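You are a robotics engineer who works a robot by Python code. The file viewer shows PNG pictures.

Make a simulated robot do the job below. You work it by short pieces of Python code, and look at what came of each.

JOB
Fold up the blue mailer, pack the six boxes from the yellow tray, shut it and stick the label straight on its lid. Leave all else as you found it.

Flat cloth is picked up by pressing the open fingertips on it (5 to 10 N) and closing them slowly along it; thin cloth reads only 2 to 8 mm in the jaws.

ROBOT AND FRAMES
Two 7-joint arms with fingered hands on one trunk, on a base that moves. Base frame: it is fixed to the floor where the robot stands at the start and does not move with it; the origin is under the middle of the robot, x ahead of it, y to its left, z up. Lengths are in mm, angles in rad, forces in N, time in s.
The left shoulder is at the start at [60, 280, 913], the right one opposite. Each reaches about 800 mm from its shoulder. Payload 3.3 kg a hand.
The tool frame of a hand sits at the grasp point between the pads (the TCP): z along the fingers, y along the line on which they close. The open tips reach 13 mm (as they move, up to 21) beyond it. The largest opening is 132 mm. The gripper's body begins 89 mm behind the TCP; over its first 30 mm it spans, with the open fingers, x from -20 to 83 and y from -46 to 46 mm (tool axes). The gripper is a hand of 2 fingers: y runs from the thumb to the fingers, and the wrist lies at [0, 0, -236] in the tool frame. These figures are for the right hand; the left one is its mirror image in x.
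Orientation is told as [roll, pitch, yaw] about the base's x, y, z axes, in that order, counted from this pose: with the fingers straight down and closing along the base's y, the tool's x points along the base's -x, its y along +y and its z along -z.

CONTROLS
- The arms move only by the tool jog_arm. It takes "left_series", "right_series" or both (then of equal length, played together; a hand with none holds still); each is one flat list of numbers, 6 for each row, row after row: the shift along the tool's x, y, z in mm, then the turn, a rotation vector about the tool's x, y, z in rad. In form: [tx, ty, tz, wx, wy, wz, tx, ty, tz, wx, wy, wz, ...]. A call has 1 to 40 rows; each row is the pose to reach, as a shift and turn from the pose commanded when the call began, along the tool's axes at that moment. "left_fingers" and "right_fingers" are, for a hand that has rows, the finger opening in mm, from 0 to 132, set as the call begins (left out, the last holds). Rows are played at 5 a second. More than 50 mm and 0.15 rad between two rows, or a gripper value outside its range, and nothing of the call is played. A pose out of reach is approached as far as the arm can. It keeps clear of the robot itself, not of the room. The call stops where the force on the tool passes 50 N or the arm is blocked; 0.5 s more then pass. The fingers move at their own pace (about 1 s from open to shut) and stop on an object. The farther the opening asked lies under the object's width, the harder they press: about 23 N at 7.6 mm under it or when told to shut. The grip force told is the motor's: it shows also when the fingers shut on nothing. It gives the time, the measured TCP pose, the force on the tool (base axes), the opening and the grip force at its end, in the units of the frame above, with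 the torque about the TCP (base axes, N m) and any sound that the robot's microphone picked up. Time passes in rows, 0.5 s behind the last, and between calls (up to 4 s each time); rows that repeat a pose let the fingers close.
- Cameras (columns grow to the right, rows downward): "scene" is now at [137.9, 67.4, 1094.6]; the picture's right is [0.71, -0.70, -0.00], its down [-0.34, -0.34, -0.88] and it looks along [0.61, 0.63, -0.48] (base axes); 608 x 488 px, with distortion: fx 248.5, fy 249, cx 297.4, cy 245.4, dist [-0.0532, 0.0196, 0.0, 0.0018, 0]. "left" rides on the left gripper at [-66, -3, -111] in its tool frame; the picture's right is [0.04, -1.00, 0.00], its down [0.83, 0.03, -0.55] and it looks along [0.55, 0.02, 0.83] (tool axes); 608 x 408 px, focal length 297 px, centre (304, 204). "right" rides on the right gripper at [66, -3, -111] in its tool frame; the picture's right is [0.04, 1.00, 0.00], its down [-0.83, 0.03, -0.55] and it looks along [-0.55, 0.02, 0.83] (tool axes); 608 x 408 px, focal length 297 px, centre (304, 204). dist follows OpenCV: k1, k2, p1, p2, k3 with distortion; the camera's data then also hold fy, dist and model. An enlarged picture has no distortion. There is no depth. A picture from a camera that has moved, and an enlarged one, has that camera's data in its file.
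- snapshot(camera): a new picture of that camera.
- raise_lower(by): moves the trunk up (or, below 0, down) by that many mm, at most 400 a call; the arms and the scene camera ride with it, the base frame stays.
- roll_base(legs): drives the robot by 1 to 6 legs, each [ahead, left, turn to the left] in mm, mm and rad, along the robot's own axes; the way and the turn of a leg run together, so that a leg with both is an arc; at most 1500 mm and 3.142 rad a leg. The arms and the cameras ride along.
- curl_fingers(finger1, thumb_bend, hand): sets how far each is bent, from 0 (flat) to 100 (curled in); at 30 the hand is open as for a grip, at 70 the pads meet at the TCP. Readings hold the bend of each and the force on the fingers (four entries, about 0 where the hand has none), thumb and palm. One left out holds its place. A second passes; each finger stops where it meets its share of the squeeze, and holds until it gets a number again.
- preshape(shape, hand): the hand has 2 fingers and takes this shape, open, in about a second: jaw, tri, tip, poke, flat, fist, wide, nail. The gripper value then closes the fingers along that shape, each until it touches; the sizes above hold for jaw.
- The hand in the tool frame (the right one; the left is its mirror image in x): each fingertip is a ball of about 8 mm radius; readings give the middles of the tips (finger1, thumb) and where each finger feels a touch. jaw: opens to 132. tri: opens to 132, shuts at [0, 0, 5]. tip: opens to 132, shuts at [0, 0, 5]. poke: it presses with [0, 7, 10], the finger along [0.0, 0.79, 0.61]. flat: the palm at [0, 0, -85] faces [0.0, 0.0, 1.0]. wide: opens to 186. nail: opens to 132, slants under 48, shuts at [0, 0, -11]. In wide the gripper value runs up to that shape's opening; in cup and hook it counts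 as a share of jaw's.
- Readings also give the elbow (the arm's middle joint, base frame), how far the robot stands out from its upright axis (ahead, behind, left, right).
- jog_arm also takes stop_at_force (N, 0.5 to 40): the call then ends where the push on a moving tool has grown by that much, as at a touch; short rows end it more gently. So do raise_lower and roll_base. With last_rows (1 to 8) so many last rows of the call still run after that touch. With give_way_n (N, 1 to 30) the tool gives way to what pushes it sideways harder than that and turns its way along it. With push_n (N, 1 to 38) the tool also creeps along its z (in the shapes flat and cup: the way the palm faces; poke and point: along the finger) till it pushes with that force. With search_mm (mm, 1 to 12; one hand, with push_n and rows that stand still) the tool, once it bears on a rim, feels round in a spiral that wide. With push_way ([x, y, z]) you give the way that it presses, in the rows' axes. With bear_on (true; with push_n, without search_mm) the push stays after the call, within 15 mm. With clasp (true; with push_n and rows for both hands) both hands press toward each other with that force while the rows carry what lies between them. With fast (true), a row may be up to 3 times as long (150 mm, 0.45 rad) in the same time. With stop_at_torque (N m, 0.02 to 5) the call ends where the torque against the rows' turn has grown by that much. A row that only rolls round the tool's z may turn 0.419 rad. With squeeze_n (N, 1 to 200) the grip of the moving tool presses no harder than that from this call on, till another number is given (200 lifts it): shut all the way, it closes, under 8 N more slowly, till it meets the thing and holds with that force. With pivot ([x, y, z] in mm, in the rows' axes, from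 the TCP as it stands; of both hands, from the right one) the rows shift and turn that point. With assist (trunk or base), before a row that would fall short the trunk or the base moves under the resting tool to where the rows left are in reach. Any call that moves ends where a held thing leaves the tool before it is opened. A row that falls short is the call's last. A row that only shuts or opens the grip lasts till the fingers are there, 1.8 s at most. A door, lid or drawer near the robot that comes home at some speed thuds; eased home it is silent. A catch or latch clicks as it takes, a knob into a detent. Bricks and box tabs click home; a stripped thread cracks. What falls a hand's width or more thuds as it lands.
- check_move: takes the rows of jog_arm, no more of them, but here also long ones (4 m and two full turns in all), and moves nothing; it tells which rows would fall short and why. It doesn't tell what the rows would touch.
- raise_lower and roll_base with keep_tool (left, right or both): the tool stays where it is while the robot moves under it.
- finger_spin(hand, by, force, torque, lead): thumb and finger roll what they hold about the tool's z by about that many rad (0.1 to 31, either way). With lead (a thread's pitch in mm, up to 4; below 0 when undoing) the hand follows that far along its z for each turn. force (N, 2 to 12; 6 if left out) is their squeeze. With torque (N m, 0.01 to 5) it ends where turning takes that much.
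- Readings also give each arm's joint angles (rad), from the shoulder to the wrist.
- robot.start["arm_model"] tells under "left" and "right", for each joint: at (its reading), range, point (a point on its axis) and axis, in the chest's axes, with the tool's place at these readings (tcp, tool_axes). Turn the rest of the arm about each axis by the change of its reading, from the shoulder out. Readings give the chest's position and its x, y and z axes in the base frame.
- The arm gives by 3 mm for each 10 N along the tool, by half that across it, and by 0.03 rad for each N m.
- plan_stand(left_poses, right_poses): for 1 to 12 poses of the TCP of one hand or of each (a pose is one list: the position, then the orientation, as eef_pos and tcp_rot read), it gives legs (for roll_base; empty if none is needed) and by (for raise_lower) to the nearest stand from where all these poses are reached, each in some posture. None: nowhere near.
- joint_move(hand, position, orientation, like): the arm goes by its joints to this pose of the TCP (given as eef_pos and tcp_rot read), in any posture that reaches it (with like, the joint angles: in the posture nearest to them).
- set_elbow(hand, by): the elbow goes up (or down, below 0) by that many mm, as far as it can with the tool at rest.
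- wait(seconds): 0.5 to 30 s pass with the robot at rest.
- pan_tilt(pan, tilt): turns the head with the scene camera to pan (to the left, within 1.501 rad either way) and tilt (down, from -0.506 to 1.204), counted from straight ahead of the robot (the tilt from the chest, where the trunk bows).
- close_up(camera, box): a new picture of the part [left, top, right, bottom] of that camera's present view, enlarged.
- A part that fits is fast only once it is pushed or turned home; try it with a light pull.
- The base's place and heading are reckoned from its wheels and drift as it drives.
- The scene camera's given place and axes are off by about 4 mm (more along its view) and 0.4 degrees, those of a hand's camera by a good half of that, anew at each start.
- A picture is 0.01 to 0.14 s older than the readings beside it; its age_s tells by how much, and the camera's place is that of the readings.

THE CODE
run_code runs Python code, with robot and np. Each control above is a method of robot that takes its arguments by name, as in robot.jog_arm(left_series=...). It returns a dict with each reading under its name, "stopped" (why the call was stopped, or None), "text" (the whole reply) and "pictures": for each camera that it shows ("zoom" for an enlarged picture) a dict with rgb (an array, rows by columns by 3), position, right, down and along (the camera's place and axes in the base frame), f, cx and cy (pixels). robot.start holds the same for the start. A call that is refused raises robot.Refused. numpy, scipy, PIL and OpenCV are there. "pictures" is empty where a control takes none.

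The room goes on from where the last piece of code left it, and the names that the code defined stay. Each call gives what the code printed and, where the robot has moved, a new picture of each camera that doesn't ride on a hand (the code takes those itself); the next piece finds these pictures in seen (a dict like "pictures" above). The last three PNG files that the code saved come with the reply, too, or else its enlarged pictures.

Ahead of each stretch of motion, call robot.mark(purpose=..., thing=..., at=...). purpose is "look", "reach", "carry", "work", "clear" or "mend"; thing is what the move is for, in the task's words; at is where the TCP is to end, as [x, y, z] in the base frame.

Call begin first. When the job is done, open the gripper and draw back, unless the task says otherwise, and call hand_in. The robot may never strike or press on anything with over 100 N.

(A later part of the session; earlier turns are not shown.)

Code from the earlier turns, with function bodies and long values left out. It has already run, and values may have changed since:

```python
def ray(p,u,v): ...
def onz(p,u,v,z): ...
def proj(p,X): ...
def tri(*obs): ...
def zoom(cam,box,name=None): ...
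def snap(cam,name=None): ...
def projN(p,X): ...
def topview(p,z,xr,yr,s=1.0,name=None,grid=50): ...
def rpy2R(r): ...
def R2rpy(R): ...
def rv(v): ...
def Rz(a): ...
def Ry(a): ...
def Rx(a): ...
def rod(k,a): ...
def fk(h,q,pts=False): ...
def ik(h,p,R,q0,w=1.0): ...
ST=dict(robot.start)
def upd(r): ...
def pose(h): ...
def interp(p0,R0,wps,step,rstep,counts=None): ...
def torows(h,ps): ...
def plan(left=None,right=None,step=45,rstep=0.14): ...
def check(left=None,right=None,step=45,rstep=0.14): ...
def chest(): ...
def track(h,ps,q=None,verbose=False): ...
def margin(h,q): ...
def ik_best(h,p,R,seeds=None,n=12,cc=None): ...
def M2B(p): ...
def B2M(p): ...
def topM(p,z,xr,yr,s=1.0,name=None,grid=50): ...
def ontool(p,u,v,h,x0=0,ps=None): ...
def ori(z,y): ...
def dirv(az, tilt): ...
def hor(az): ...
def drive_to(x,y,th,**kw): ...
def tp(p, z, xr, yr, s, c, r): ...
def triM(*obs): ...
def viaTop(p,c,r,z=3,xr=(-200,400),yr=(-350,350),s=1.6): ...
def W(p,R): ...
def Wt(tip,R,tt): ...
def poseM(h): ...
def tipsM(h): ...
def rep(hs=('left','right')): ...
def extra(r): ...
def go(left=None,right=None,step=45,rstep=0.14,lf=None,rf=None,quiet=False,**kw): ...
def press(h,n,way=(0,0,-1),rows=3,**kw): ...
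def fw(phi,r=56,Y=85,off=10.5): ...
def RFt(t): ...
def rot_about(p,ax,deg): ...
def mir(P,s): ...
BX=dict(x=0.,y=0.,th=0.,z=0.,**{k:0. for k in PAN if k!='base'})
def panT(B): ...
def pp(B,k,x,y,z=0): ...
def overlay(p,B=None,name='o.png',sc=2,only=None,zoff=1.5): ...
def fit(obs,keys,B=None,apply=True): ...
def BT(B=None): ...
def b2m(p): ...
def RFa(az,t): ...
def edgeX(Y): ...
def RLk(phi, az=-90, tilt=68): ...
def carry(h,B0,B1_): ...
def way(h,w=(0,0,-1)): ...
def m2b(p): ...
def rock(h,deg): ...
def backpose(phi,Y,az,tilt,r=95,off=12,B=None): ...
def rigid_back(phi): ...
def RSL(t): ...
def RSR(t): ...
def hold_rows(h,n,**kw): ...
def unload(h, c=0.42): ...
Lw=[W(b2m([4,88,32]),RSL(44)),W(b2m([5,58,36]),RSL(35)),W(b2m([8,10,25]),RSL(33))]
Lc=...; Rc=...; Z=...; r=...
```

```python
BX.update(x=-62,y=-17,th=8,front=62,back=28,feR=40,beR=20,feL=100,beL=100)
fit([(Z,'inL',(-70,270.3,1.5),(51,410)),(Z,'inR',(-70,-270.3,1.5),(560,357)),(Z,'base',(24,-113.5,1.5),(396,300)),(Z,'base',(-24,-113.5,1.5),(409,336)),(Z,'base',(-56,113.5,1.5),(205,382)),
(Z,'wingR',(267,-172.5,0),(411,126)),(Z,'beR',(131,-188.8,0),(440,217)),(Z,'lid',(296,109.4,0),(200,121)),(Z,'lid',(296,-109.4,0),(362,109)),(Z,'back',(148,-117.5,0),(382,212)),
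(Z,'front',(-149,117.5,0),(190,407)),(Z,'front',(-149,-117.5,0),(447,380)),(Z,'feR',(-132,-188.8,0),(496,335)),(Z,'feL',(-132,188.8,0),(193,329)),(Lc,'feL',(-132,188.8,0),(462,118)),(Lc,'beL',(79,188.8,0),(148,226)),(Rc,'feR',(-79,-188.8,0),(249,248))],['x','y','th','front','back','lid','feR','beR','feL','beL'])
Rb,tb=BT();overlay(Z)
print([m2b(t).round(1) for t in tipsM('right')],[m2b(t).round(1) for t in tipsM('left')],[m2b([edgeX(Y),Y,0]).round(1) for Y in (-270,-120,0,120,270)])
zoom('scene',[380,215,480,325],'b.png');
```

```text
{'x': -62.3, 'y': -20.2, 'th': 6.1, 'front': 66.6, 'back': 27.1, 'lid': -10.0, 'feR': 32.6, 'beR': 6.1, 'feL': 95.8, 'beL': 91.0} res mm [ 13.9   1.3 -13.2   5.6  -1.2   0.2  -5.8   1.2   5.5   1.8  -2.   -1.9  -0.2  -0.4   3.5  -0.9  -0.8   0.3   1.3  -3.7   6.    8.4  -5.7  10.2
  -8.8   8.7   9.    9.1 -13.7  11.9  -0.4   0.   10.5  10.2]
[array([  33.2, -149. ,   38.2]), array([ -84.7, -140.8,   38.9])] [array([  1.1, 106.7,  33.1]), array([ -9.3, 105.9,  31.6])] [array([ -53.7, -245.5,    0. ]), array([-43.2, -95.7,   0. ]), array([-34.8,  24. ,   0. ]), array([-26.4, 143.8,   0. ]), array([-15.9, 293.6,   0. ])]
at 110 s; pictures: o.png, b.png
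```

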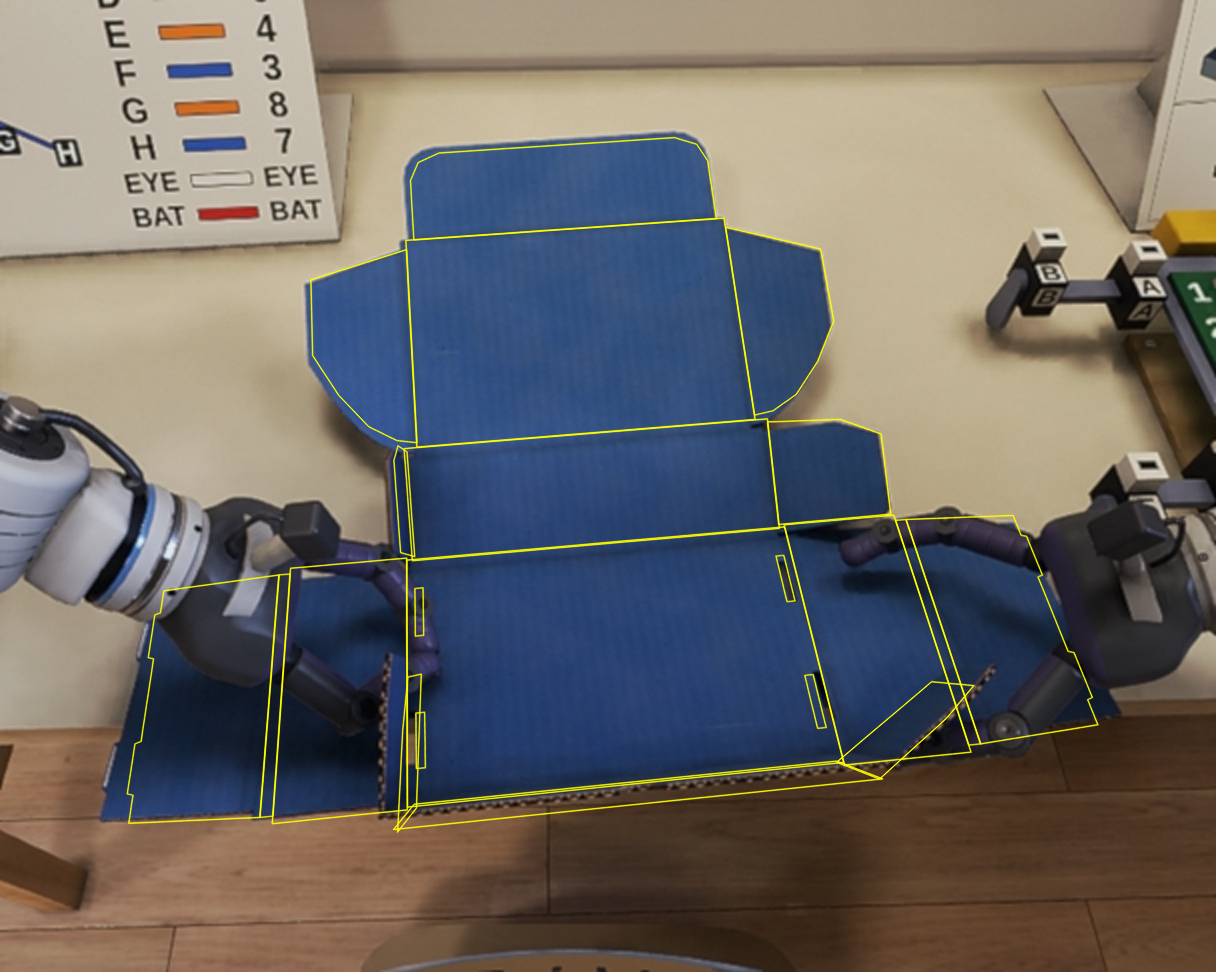

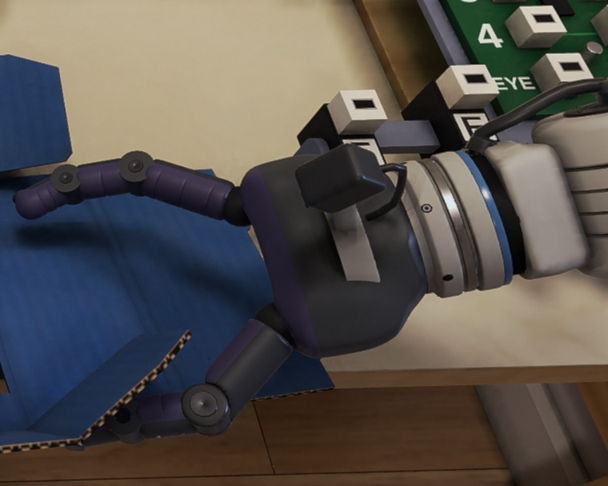

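```python
BX.update(rx=0.,ry=5.,z=10.)
fit([(Z,'inL',(-70,270.3,1.5),(51,410)),(Z,'inR',(-70,-270.3,1.5),(560,357)),(Z,'base',(24,-113.5,1.5),(396,300)),(Z,'base',(-24,-113.5,1.5),(409,336)),(Z,'base',(-56,113.5,1.5),(205,382)),
(Z,'wingR',(267,-172.5,0),(411,126)),(Z,'beR',(131,-188.8,0),(440,217)),(Z,'lid',(296,109.4,0),(200,121)),(Z,'lid',(296,-109.4,0),(362,109)),(Z,'back',(148,-117.5,0),(382,212)),
(Z,'front',(-149,117.5,0),(190,407)),(Z,'front',(-149,-117.5,0),(447,380)),(Z,'feR',(-132,-188.8,0),(496,335)),(Z,'feL',(-132,188.8,0),(193,329)),(Lc,'feL',(-132,188.8,0),(462,118)),(Lc,'beL',(79,188.8,0),(148,226)),(Rc,'feR',(-79,-188.8,0),(249,248)),(Rc,'base',(24,-113.5,1.5),(373,163)),(Rc,'base',(-24,-113.5,1.5),(290,155))],['x','y','z','rx','ry','th','front','back','lid','feR','beR','feL','beL'])
overlay(Z);overlay(Rc,name='b.png');overlay(Lc,name='c.png')
for k,xy in (('base',(76.5,0)),('base',(-76.5,0)),('lid',(148,0)),('lid',(296,0)),('tuck',(362,0)),('inR',(70,-270)),('inL',(70,270))): print(k,pp(BX,k,*xy).round(1))
```

```text
{'x': -68.9, 'y': -19.6, 'z': 15.3, 'rx': 0.2, 'ry': 10.2, 'th': 6.2, 'front': 60.5, 'back': 33.2, 'lid': -1.3, 'feR': 31.3, 'beR': 29.0, 'feL': 94.7, 'beL': 91.4} res mm [-0.3  0.2  0.5  1.   0.9  1.3 -1.7 -0.7  0.5 -0.1 -0.4 -0.1  0.3 -0.3  0.5 -0.7  0.3  0.5  0.3  2.6 -0.4  1.3  1.9  1.4  1.3 -0.1  2.1 -1.  -0.6
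  2.4  0.5 -0.   2.2  1.4  1.1 -3.3  2.2 -2.5]
base [  5.9 -11.4   3.4]
base [-143.8  -27.8   30.4]
lid [71.4 -4.3 31.3]
lid [208.   10.5  86.1]
tuck [269.   17.  110.6]
inR [  28.9 -280.5    3.7]
inL [-29.7 256.3   5.3]
at 110 s; pictures: o.png, b.png, c.png
```

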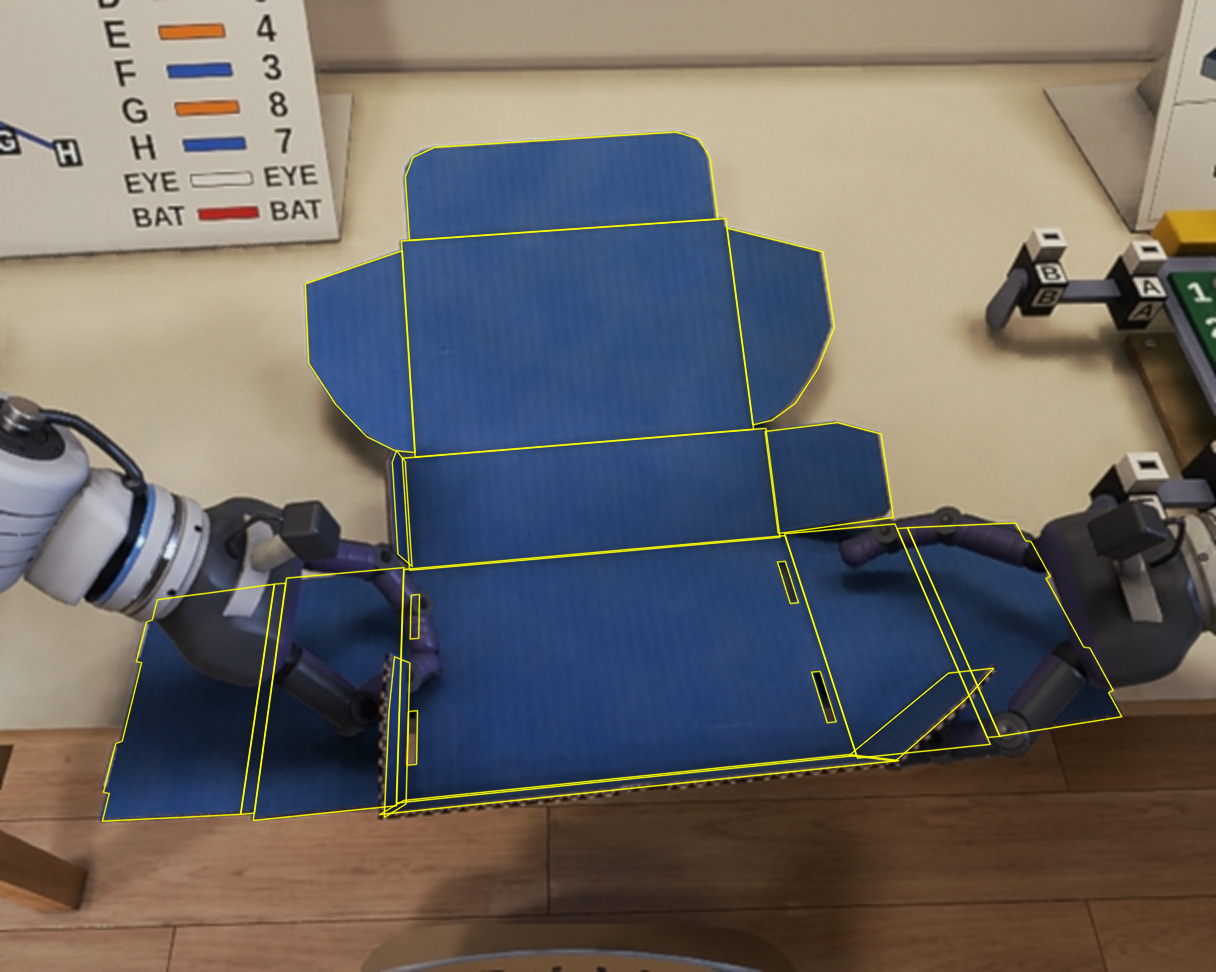

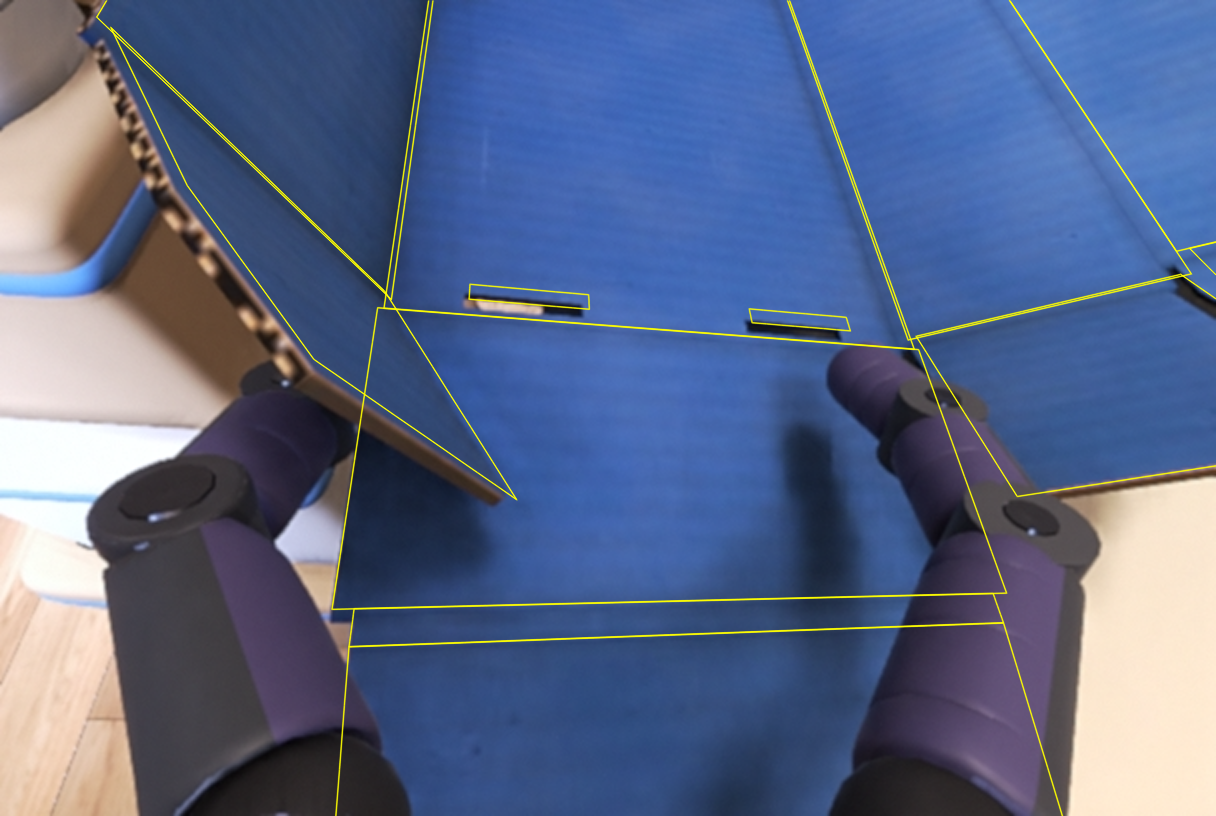

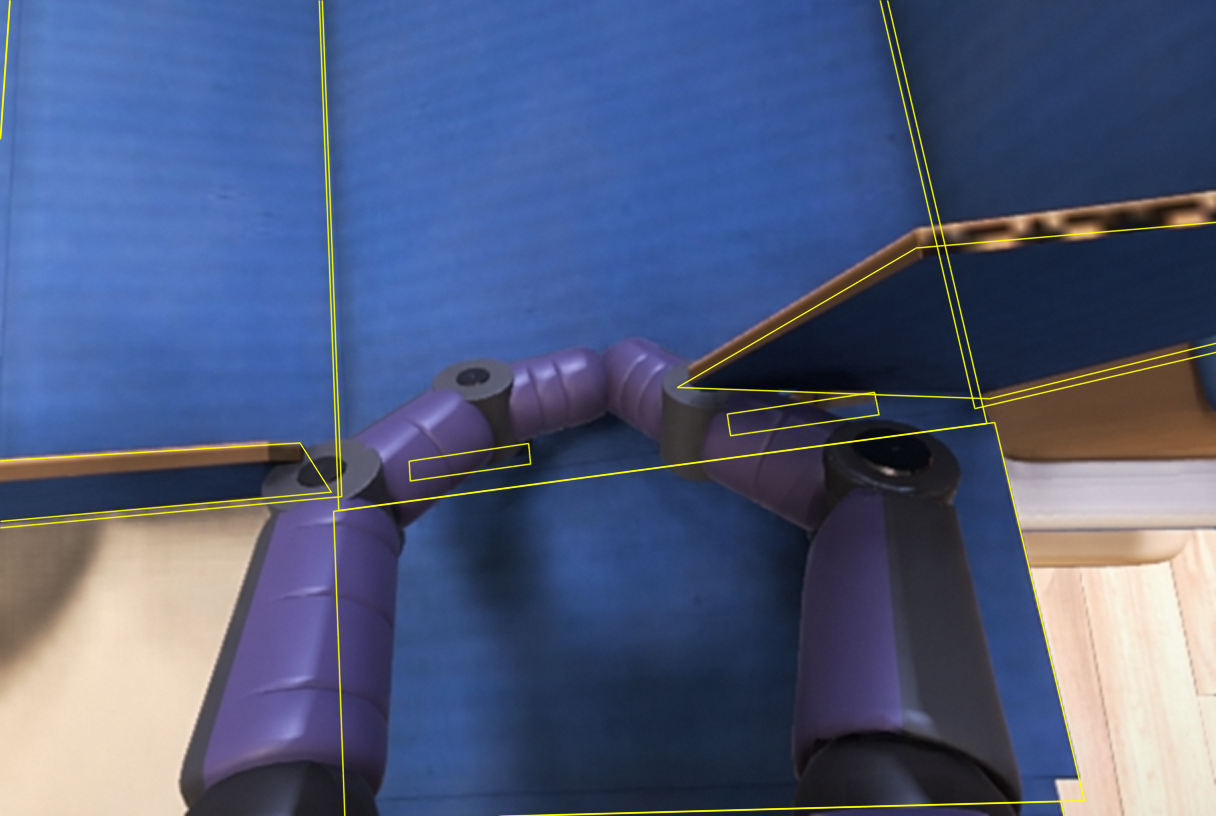

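```python
BX.update(x=-70.1,y=-19.7,z=0,rx=0,ry=0);Rb,tb=BT()
pL,RL_=poseM('left');pR,RR_=poseM('right')
Lw=[W(pL+[0,-6,-12],Rb@ori(dirv(-90,42),[1,0,0])),W(b2m([2,74,19]),RSL(39))]
Rw=[W(pR+[-3,-2,-16],RR_),W(pR+[-4,-2,-27],RR_)]
r=check(Lw,Rw,step=12)
if 'short' not in r['text']:
    robot.mark(purpose='mend',thing='set the mailer flat and hold its base',at=Lw[-1][0].tolist())
    r=go(Lw,Rw,step=12,lf=28)
    press('left',18,rows=5,bear_on=True);rep(('right',))
    Z=zoom('scene',[150,120,460,368],'a.png');Rc=snap('right','b.png');Lc=snap('left','c.png')
```

```text
check 4 rows: every row is in reach
left fingertips at the last pose, as now bent (base frame): [[470.0, 494.0, 842.0], [461.0, 489.0, 841.0]]
right fingertips at the last pose, as now bent (base frame): [[579.0, 292.0, 833.0], [466.0, 258.0, 833.0]]
   | left joints allow a turn about the tool's z of: [5.934, -0.175]
   | right joints allow a turn about the tool's z of: [1.047, -5.236]
t 111.6 stopped: None
left M [-77.3  53.1  20.9] z [ 0.07 -0.62 -0.78] y [0.99 0.11 0.  ] F [0.5 0.4 1. ] w 28.6 g 4.9 tips [array([-60.9,  52.5,  18.9]), array([-97.3,  49. ,  18.7])] ff [0.2, 0.1, 0.0, 0.0, 0.2, 0.0] q [ 1.11  0.7  -1.54  2.11 -0.79 -0.31  2.78]
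right M [ -75.  -173.2   15.6] z [-0.03  0.88 -0.47] y [ 1.    0.03 -0.  ] F [-0.1 -0.2  0.4] w 101.3 g 0.1 tips [array([ -16.1, -166.1,   12.1]), array([-134.1, -170.9,   13.9])] ff [0.1, 0.1, 0.1, 0.0, 0.0, 0.1] q [ 0.62  1.05 -1.12  1.77 -0.73  0.47  2.05]
   | left_mean force: [-1.55, 1.09, 13.96]
   | left_touch: [[5.0, 15.0, 12.1], [5.2, -20.6, 12.1]]
   | right_mean force: [0.35, 0.02, 0.12]
   | left joints allow a turn about the tool's z of: [5.934, -0.349]
t 113.0 stopped: None
left M [-76.7  53.1  15.7] z [ 0.06 -0.63 -0.77] y [ 0.99  0.11 -0.  ] F [-1.4  0.7 19.2] w 27.9 g 1.1 tips [array([-59.6,  53.5,  13.2]), array([-96.2,  49.2,  13.1])] ff [5.1, 0.0, 0.0, 0.0, 13.9, 0.0] q [ 1.09  0.7  -1.54  2.08 -0.78 -0.3   2.75]
t 113.0 stopped: None
right M [ -75.1 -173.2   15.4] z [-0.03  0.88 -0.47] y [ 1.    0.03 -0.  ] F [ 0.6 -0.4 -0.4] w 101.3 g 0.1 tips [array([ -16.2, -166.1,   11.9]), array([-134.2, -170.9,   13.7])] ff [0.0, 0.1, 0.0, 0.1, 0.1, 0.0] q [ 0.63  1.05 -1.12  1.76 -0.73  0.47  2.05]
at 113 s; pictures: scene, a.png, b.png, c.png
```

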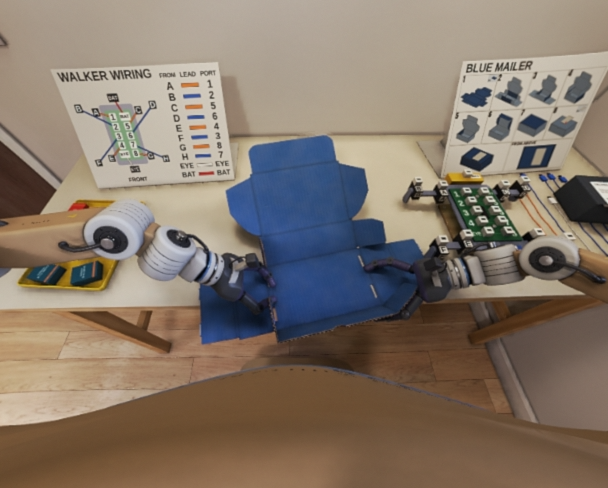

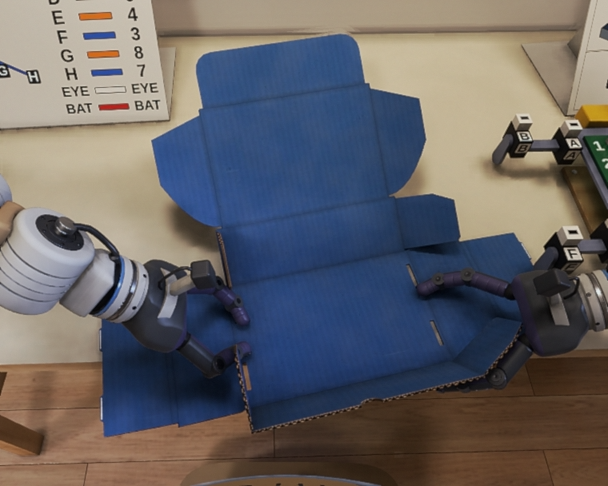

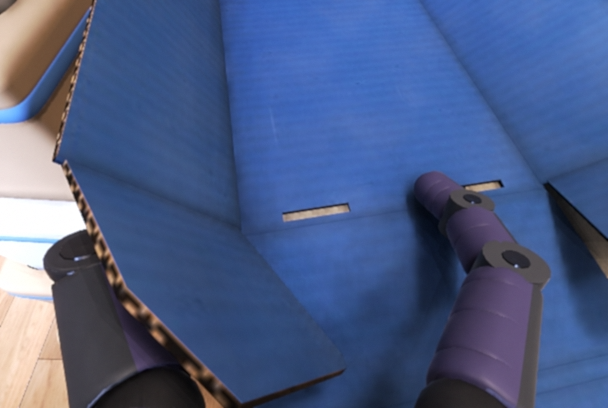

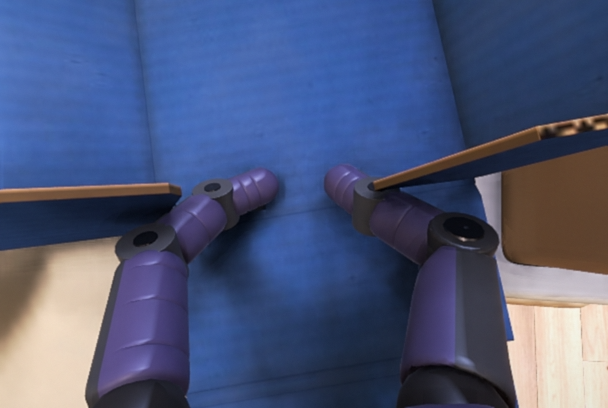

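```python
BX.update(x=-60,y=-55,th=15,feL=95,beL=100)
fit([(Z,'inL',(-70,270.3,1.5),(104,435)),(Z,'inL',(70,270.3,1.5),(102,318)),(Z,'inR',(70,-270.3,1.5),(515,233)),(Z,'base',(56,-113.5,1.5),(409,264)),(Z,'base',(-24,-113.5,1.5),(432,320)),(Z,'base',(-56,113.5,1.5),(248,389)),
(Z,'wingR',(267,-172.5,0),(419,98)),(Z,'wingL',(267,172.5,0),(152,141)),(Z,'beR',(131,-188.8,0),(454,200)),(Z,'lid',(296,109.4,0),(198,110)),(Z,'lid',(296,-109.4,0),(370,83)),(Z,'back',(148,-117.5,0),(394,196)),
(Z,'front',(-149,117.5,0),(253,432)),(Z,'feR',(-132,-188.8,0),(522,327)),(Z,'feL',(-132,188.8,0),(237,346)),(Lc,'feL',(-132,188.8,0),(538,132)),(Lc,'beL',(79,188.8,0),(175,188)),(Rc,'feR',(-79,-188.8,0),(342,371))],['x','y','th','front','back','lid','feR','beR','feL','beL'])
Rb,tb=BT();overlay(Z)
print([m2b(t).round(1) for t in tipsM('right')],[m2b(t).round(1) for t in tipsM('left')],[m2b([edgeX(Y),Y,0]).round(1) for Y in (-270,-120,0,120,270)])
print('flap corner',pp(BX,'inR',70,-273),pp(BX,'inR',-70,-273))
zoom('scene',[395,215,495,305],'b.png');
```

```text
{'x': -55.8, 'y': -55.2, 'th': 13.3, 'front': 60.4, 'back': 33.7, 'lid': 3.6, 'feR': 28.7, 'beR': 26.6, 'feL': 91.2, 'beL': 95.5} res mm [ 0.1  0.8 -0.  -2.5 -1.4 -0.7 -2.3 -0.1 -1.4  0.1  1.   0.   1.5  1.3 -0.8  0.3 -0.4 -1.2  1.5  0.2  0.1  0.8  0.7  1.5 -2.2 -1.5  2.1 -1.7  0.6
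  5.4 -1.7 -0.1  0.6 -0.1  0.6  0.6]
[array([  13.1, -117.1,   11.9]), array([-102.9,  -94.6,   13.7])] [array([ 21.3, 106.6,  13.2]), array([-15.3, 110.9,  13.1])] [array([ -82.2, -201.3,    0. ]), array([-53.1, -54.1,   0. ]), array([-29.8,  63.7,   0. ]), array([ -6.5, 181.5,   0. ]), array([ 22.6, 328.8,   0. ])]
flap corner [  75.07 -304.77    1.6 ] [ -61.18  -336.956    1.6  ]
at 113 s; pictures: o.png, b.png
```

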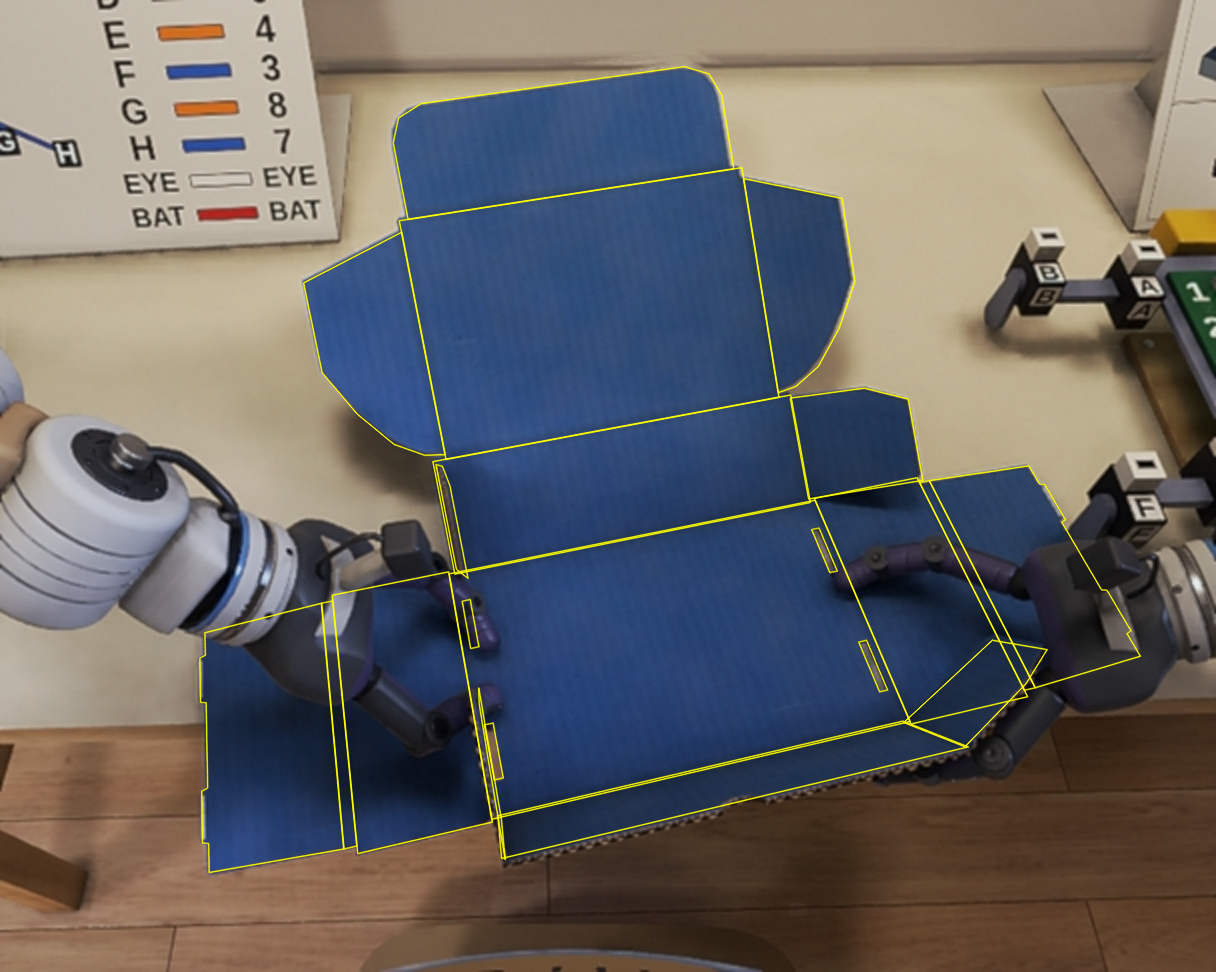

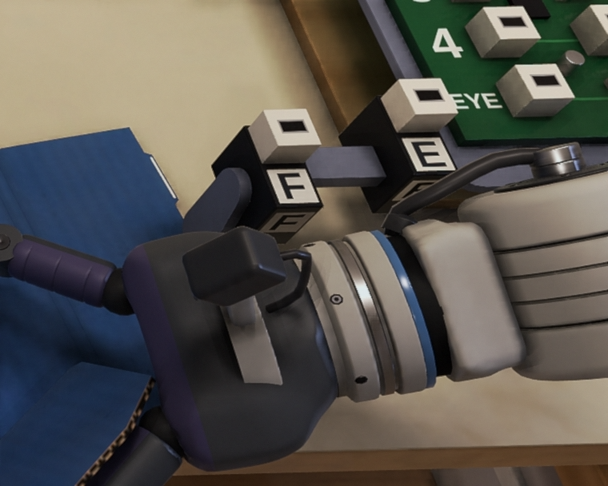

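```python
robot.mark(purpose='mend',thing='turn the mailer square again',at=ST['right_eef_pos'])
press('right',12,rows=3)
p,R=poseM('left');r=go([W(p+[0,0,4.5],R)],quiet=True);rep()
pin=(tipsM('left')[0]+tipsM('left')[1])/2;pin[2]=0
def turned(B,pin,deg):
    B2=dict(B);c=pin+Rz(np.radians(deg))@(np.array([B['x'],B['y'],0])-pin);B2.update(x=c[0],y=c[1],th=B['th']+deg);return B2
Rw=[carry('right',BX,turned(BX,pin,-6)),carry('right',BX,turned(BX,pin,-13))]
r=check(right=Rw,step=10)
if 'short' not in r['text']:
    r=go(right=Rw,step=10,push_n=12,push_way=way('right'));rep(('left',))
    BX.update(turned(BX,pin,-13));Z=zoom('scene',[150,120,460,368]);overlay(Z)
```

```text
| left_mean force: [-2.04, 0.49, 17.36]
   | left_touch: [[4.2, 15.7, 13.2], [5.2, -19.9, 12.8]]
   | right_mean force: [-0.41, -1.8, 7.08]
   | right_touch: [[-4.9, 60.7, 13.3], -]
   | right joints allow a turn about the tool's z of: [1.047, -5.236]
t 114.0 stopped: None
right M [ -76.1 -174.3   10.8] z [-0.02  0.88 -0.47] y [1.   0.03 0.02] F [-1.3 -2.8 11. ] w 100.0 g 0.1 tips [array([ -18.7, -167.3,    9.4]), array([-135.1, -172. ,    7.8])] ff [10.2, 0.0, 0.0, 0.1, 0.0, 0.1] q [ 0.61  1.04 -1.12  1.75 -0.71  0.48  2.02]
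   | left_touch: [[4.6, 16.7, 12.5], [4.8, -22.1, 12.7]]
   | right_touch: [[-5.0, 61.5, 13.8], -]
   | left joints allow a turn about the tool's z of: [5.934, -0.175]
t 114.6 stopped: None
left M [-78.3  52.8  16.2] z [ 0.06 -0.63 -0.78] y [ 0.99  0.11 -0.  ] F [0.3 0.  7.6] w 27.2 g 1.2 tips [array([-60.3,  52.5,  13.6]), array([-97.8,  48.4,  14.3])] ff [1.5, 0.0, 0.0, 0.1, 6.1, 0.0] q [ 1.09  0.7  -1.54  2.08 -0.78 -0.3   2.76]
right M [ -75.6 -174.2   10.7] z [-0.01  0.88 -0.47] y [1.   0.03 0.02] F [-1.2 -1.1  9.7] w 99.0 g 0.1 tips [array([ -18.5, -168.1,    9.7]), array([-134.7, -171.7,    7.6])] ff [10.0, 0.0, 0.0, 0.0, 0.0, 0.1] q [ 0.61  1.05 -1.12  1.76 -0.71  0.48  2.02]
check 6 rows: every row is in reach
right fingertips at the last pose, as now bent (base frame): [[531.0, 270.0, 827.0], [415.0, 264.0, 827.0]]
   | left_touch: [[5.5, 17.9, 13.0], [5.2, -22.7, 13.3]]
   | right_touch: [[-4.9, 65.9, 12.0], -]
   | right joints allow a turn about the tool's z of: [0.873, -5.061]
t 116.3 stopped: None
right M [-123.  -168.5   11.1] z [ 0.18  0.87 -0.47] y [ 0.98 -0.19  0.03] F [ 4.9 -0.7 10.4] w 103.5 g 0.1 tips [array([ -61.8, -177.2,   11. ]), array([-180. , -153.1,    7.6])] ff [11.7, 0.0, 0.0, 0.0, 0.0, 0.2] q [ 0.27  1.22 -1.08  2.07 -0.31  0.22  2.1 ]
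t 116.3 stopped: None
left M [-78.5  54.7  15.8] z [ 0.07 -0.63 -0.78] y [ 0.99  0.1  -0.  ] F [0.4 0.6 8.2] w 28.2 g 1.0 tips [array([-60.5,  54.4,  13.3]), array([-98.1,  50.3,  13.8])] ff [2.9, 0.1, 0.1, 0.0, 5.5, 0.0] q [ 1.09  0.7  -1.54  2.09 -0.79 -0.3   2.76]
at 116 s; pictures: scene, o.png
```

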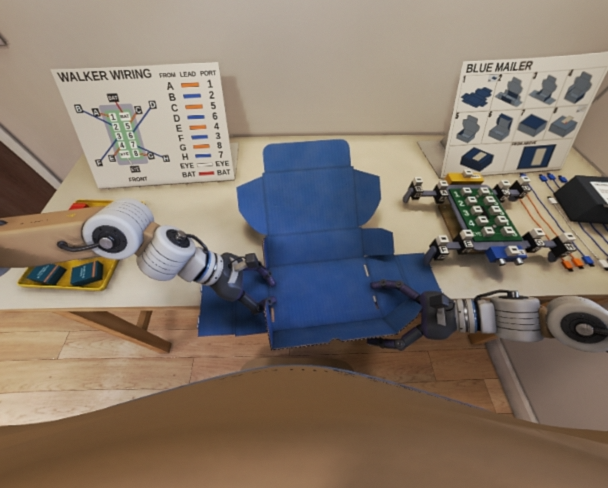

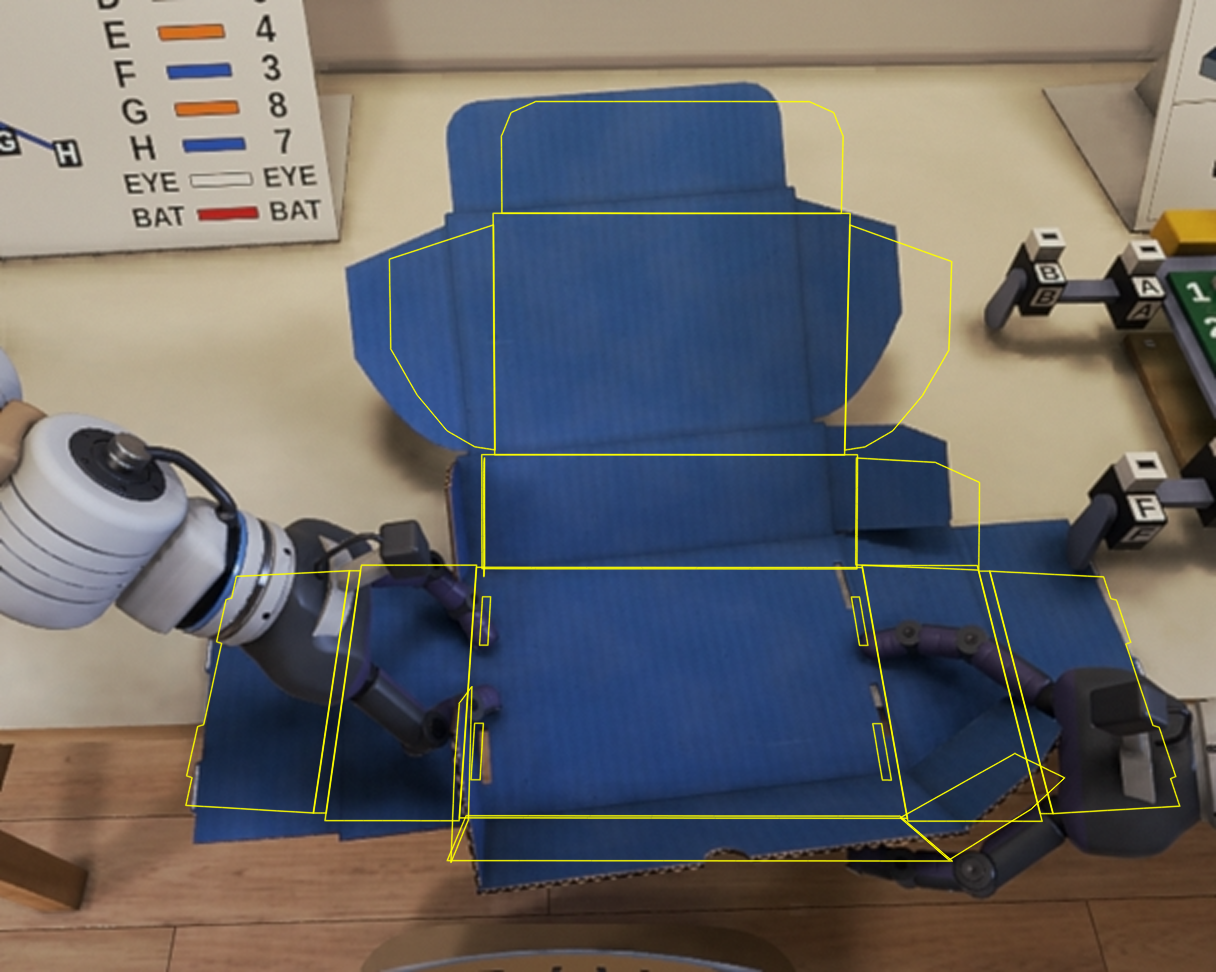

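```python
BX.update(th=6,front=52,x=-72)
fit([(Z,'inL',(-70,270.3,1.5),(97,421)),(Z,'inR',(70,-270.3,1.5),(533,260)),(Z,'base',(56,-113.5,1.5),(418,282)),(Z,'base',(-24,-113.5,1.5),(437,342)),(Z,'base',(-56,113.5,1.5),(243,391)),
(Z,'wingR',(267,-172.5,0),(447,113)),(Z,'wingL',(267,172.5,0),(173,134)),(Z,'beR',(131,-188.8,0),(473,221)),(Z,'lid',(296,109.4,0),(222,107)),(Z,'lid',(296,-109.4,0),(397,93)),(Z,'back',(148,-117.5,0),(413,211)),
(Z,'front',(-149,117.5,0),(240,445)),(Z,'feR',(-132,-188.8,0),(530,369))],['x','y','th','front','back','lid','feR','beR'])
Rb,tb=BT()
print([m2b(t).round(1) for t in tipsM('right')],[m2b(t).round(1) for t in tipsM('left')],[m2b([edgeX(Y),Y,0]).round(1) for Y in (-270,-120,0,120,270)])
def RT(tilt,az=90,side=1): # thin way: finger leading, camera on the near side
    z=dirv(side*az,tilt);return BT()[0]@ori(z,hor(side*az)+[0,0,1e-3])
pR,RR_=poseM('right')
Rw=[W(pR+[-4,-8,16],RR_),W(pR-RR_[:,2]*72+[-4,0,10],RR_),W(b2m([-30,-170,135]),Rb@ori(dirv(85,35),hor(40))),W(b2m([5,-70,100]),RT(8)),W(b2m([8,-48,24]),RT(3))]
r=check(right=Rw);print(track('right',plan(right=Rw)['right']))
```

```text
{'x': -68.9, 'y': -56.7, 'th': 6.8, 'front': 50.4, 'back': 36.8, 'lid': -0.7, 'feR': 30.6, 'beR': 31.2} res mm [-0.4 -0.6  0.7 -0.8 -0.1 -1.3 -1.7 -1.1 -0.2 -0.5  1.5  0.8 -1.2  0.8  0.   0.1  0.3  0.9  0.6  1.4 -0.5  0.8 -2.   1.2  3.  -2. ]
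[array([  -7.2, -120.5,   11. ]), array([-121.8,  -82.6,    7.6])] [array([ 21.5, 109.3,  13.3]), array([-16.3, 109.7,  13.8])] [array([ -45.8, -209.4,    0. ]), array([-33.5, -59.8,   0. ]), array([-23.6,  59.9,   0. ]), array([-13.8, 179.6,   0. ]), array([ -1.5, 329.2,   0. ])]
check 20 rows: every row is in reach
right fingertips at the last pose, as now bent (base frame): [[502.0, 401.0, 836.0], [545.0, 288.0, 829.0]]
(array([ 1.504,  0.208, -1.705,  1.826, -1.394, -0.118,  1.496]), np.float64(0.0031548782779676683))
at 116 s; pictures: scene
```

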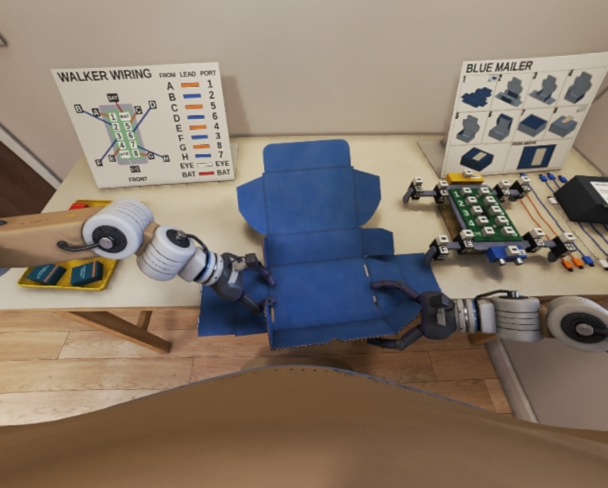

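```python
RV=Rb@ori(dirv(0,12),hor(90))
Rw=[W(pR+[-4,-8,20],RR_),W(pR-RR_[:,2]*72+[-4,0,14],RR_),W(b2m([-30,-170,135]),Rb@ori(dirv(80,35),hor(40))),W(b2m([0,-70,100]),Rb@ori(dirv(40,14),hor(88))),W(b2m([10,-46,27]),RV)]
B2_=dict(BX);B2_.update(x=-70,y=12,th=2)
R2_,t2_=BT(B2_)
r=check(right=Rw+[W(R2_@[10,-46,17]+t2_,R2_@Rb.T@RV)])
if 'short' not in r['text']:
    robot.mark(purpose='reach',thing='hold the mailer base',at=Rw[-1][0].tolist())
    r=go(right=Rw,rf=138)
    if not r['stopped']: press('right',12,rows=4,bear_on=True)
    rep(('left',))
    Z=zoom('scene',[150,120,460,368],'a.png');Rc=snap('right','b.png');Lc=snap('left','c.png')
```

```text
check 22 rows: every row is in reach
right fingertips at the last pose, as now bent (base frame): [[487.0, 469.0, 825.0], [521.0, 353.0, 825.0]]
   | left_touch: [[5.3, 18.2, 13.8], [4.6, -23.7, 12.5]]
   | right joints allow a turn about the tool's z of: [1.222, -4.887]
t 121.5 stopped: None
right M [ -57.3 -102.2   20.8] z [ 0.18  0.02 -0.98] y [-0.12  0.99 -0.  ] F [-0.5 -0.1  0.3] w 133.6 g 0.0 tips [array([-65.1, -25. ,  17.1]), array([ -47.9, -178.7,   17.8])] ff [0.0, 0.0, 0.0, 0.0, 0.0, 0.0] q [ 1.7   0.09 -1.97  2.04 -1.22 -0.26  1.81]
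   | left_mean force: [0.16, -0.56, 7.55]
   | left_touch: [[4.8, 17.3, 13.4], [5.0, -23.1, 13.1]]
   | right_mean force: [-0.38, -0.19, 6.05]
   | right_touch: [[4.4, 83.4, 9.3], [3.8, -84.1, 9.0]]
   | right joints allow a turn about the tool's z of: [1.222, -4.887]
t 122.8 stopped: None
right M [ -58.7 -101.8   12. ] z [ 0.18  0.02 -0.98] y [-0.12  0.99 -0.  ] F [-1.5 -0.  14.6] w 139.4 g 0.1 tips [array([-67.4, -24.1,   8.7]), array([ -48.7, -180.2,   10. ])] ff [6.7, 0.0, 0.0, 0.0, 6.8, 0.0] q [ 1.67  0.09 -1.98  2.02 -1.21 -0.28  1.79]
t 122.8 stopped: None
left M [-75.6  54.3  17.1] z [ 0.07 -0.63 -0.78] y [0.99 0.11 0.  ] F [-0.5 -0.4  7.4] w 26.7 g 0.7 tips [array([-55.9,  53.1,  12.2]), array([-96.2,  48.8,  13.3])] ff [3.8, 0.0, 0.0, 0.1, 4.2, 0.1] q [ 1.1   0.7  -1.53  2.1  -0.79 -0.31  2.77]
at 123 s; pictures: scene, a.png, b.png, c.png
```

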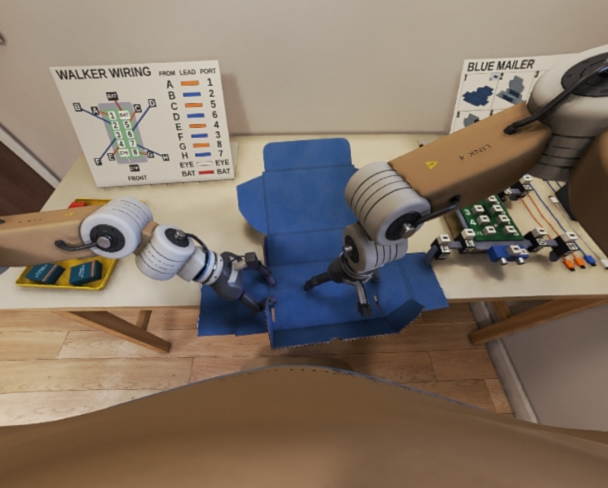

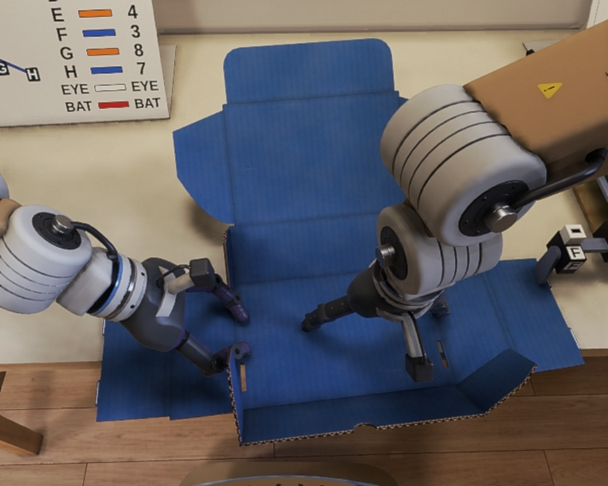

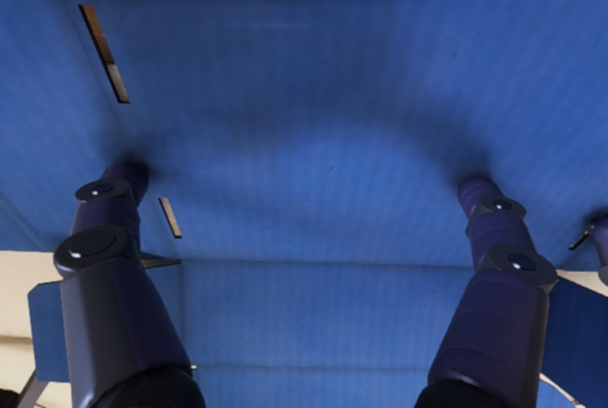

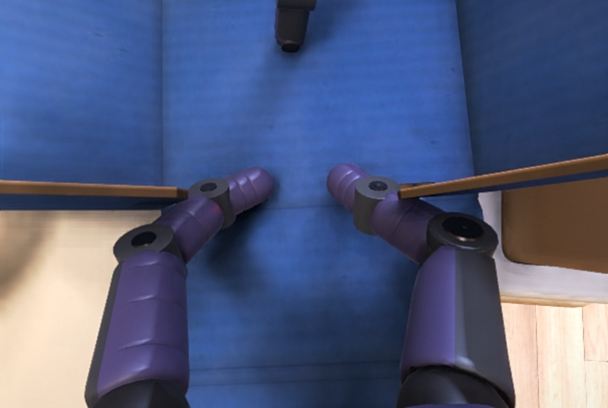

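```python
unload('left')
RLf=ori(dirv(-68,62),[0,0,1])
Lw=[W(b2m([3,128,26]),RSL(45)),W(b2m([0,180,40]),RSL(52)),W([-125,235,85],ori(dirv(-78,58),[0.6,0,0.8])),W([-170,300,40],RLf)]
r=check(Lw)
if 'short' not in r['text']:
    robot.mark(purpose='reach',thing='left side panel',at=Lw[-1][0].tolist())
    r=go(Lw,lf=100)
    if not r['stopped']:
        B2_=dict(BX);B2_.update(x=-70,y=8,th=0)
        Rw=[carry('right',BX,B2_)]
        robot.mark(purpose='mend',thing='slide the mailer away from the walker',at=Rw[-1][0].tolist())
        r=go(right=Rw,step=12,push_n=14,push_way=way('right'),bear_on=True)
    Z=zoom('scene',[130,120,440,368],'a.png');Rc=snap('right','b.png');Lc=snap('left','c.png')
```

```text
check 15 rows: every row is in reach
left fingertips at the last pose, as now bent (base frame): [[322.0, 694.0, 876.0], [310.0, 711.0, 841.0]]
   | right_touch: [[2.9, 82.7, 8.9], [3.6, -81.9, 10.5]]
   | left joints allow a turn about the tool's z of: [3.491, -2.443]
t 126.3 stopped: None
left M [-173.5  300.8   41.1] z [ 0.33 -0.81 -0.48] y [ 0.18 -0.44  0.88] F [-0.   0.2  0.6] w 97.1 g 0.0 tips [array([-161.1,  270.5,   89.9]), array([-182.9,  322.3,  -11.6])] ff [0.0, 0.0, 0.1, 0.0, 0.0, 0.0] q [ 0.6   1.7  -1.75  2.09  0.12  0.56  0.58]
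   | right_touch: [[3.7, 80.8, 10.3], [1.5, -76.5, 10.8]]
   | right joints allow a turn about the tool's z of: [1.047, -2.618]
t 128.0 stopped: None
right M [-62.7 -39.2  15.5] z [ 0.18  0.   -0.98] y [0. 1. 0.] F [-0.1 -6.2 14.4] w 131.4 g 0.1 tips [array([-61.8,  36. ,  10.8]), array([ -62. , -113. ,   10.3])] ff [9.1, 0.0, 0.0, 0.0, 7.8, 0.1] q [ 1.64 -0.13 -1.92  1.82 -1.28 -0.21  1.94]
at 128 s; pictures: scene, a.png, b.png, c.png
```

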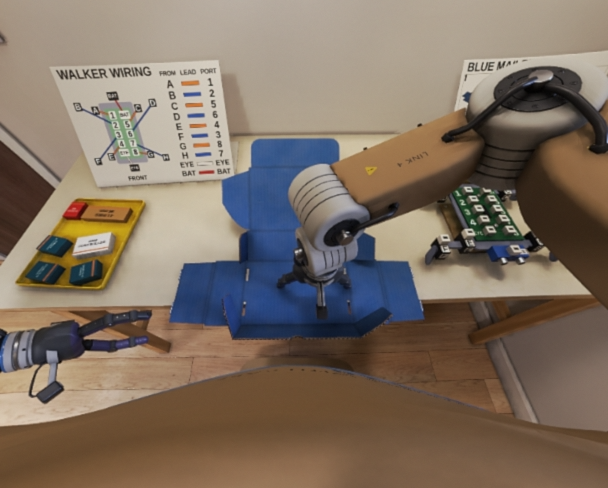

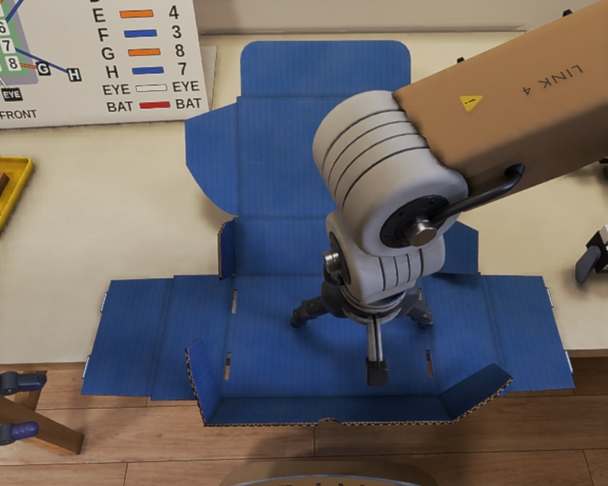

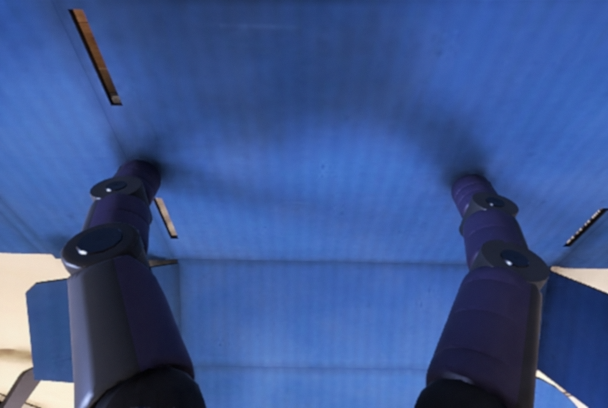

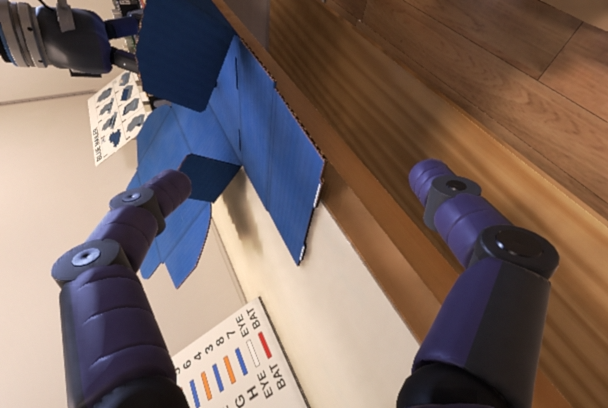

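```python
BX.update(x=-72,y=6,th=0,feL=65,beL=70,front=55)
fit([(Z,'inL',(-70,270.3,1.5),(81,394)),(Z,'inL',(70,270.3,1.5),(111,280)),(Z,'inR',(70,-270.3,1.5),(543,275)),(Z,'inR',(-70,-270.3,1.5),(575,388)),(Z,'base',(-24,-113.5,1.5),(428,349)),(Z,'base',(-56,113.5,1.5),(227,380)),
(Z,'wingL',(267,172.5,0),(186,120)),(Z,'beR',(131,-188.8,0),(479,231)),(Z,'lid',(296,109.4,0),(236,97)),(Z,'beL',(131,188.8,0),(219,233)),(Z,'beL',(79,188.8,0),(219,279)),
(Z,'front',(-149,117.5,0),(205,425)),(Z,'front',(-149,-117.5,0),(452,422)),(Z,'feR',(-132,-188.8,0),(512,379)),(Z,'feL',(-132,188.8,0),(186,350))],['x','y','th','front','back','lid','feR','beR','feL','beL'])
Rb,tb=BT();overlay(Lc,name='b.png')
print([m2b(t).round(1) for t in tipsM('right')],[m2b(t).round(1) for t in tipsM('left')],[m2b([edgeX(Y),Y,0]).round(1) for Y in (-270,-120,0,120,270)])
```

```text
{'x': -69.0, 'y': 1.3, 'th': 1.0, 'front': 55.4, 'back': 35.0, 'lid': 4.0, 'feR': 30.2, 'beR': 26.4, 'feL': 72.9, 'beL': 87.3} res mm [ 0.6 -0.9  1.2  0.3 -1.   1.6 -0.6 -0.3 -1.   0.1 -0.3 -1.2 -1.7  1.3 -0.1 -0.9  1.   0.6 -0.5 -0.1  0.5  0.6 -0.9  0.5  2.2  0.6  0.7 -0.4 -0.3
 -0.9]
[array([ 7.8, 34.5, 10.8]), array([   5. , -114.4,   10.3])] [array([-87.7, 270.4,  89.7]), array([-108.5,  322.4,  -11.9])] [array([ -25.3, -270.9,    0. ]), array([ -28.2, -120.9,    0. ]), array([-30.5,  -0.8,   0. ]), array([-32.8, 119.3,   0. ]), array([-35.8, 269.3,   0. ])]
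at 128 s; pictures: b.png
```

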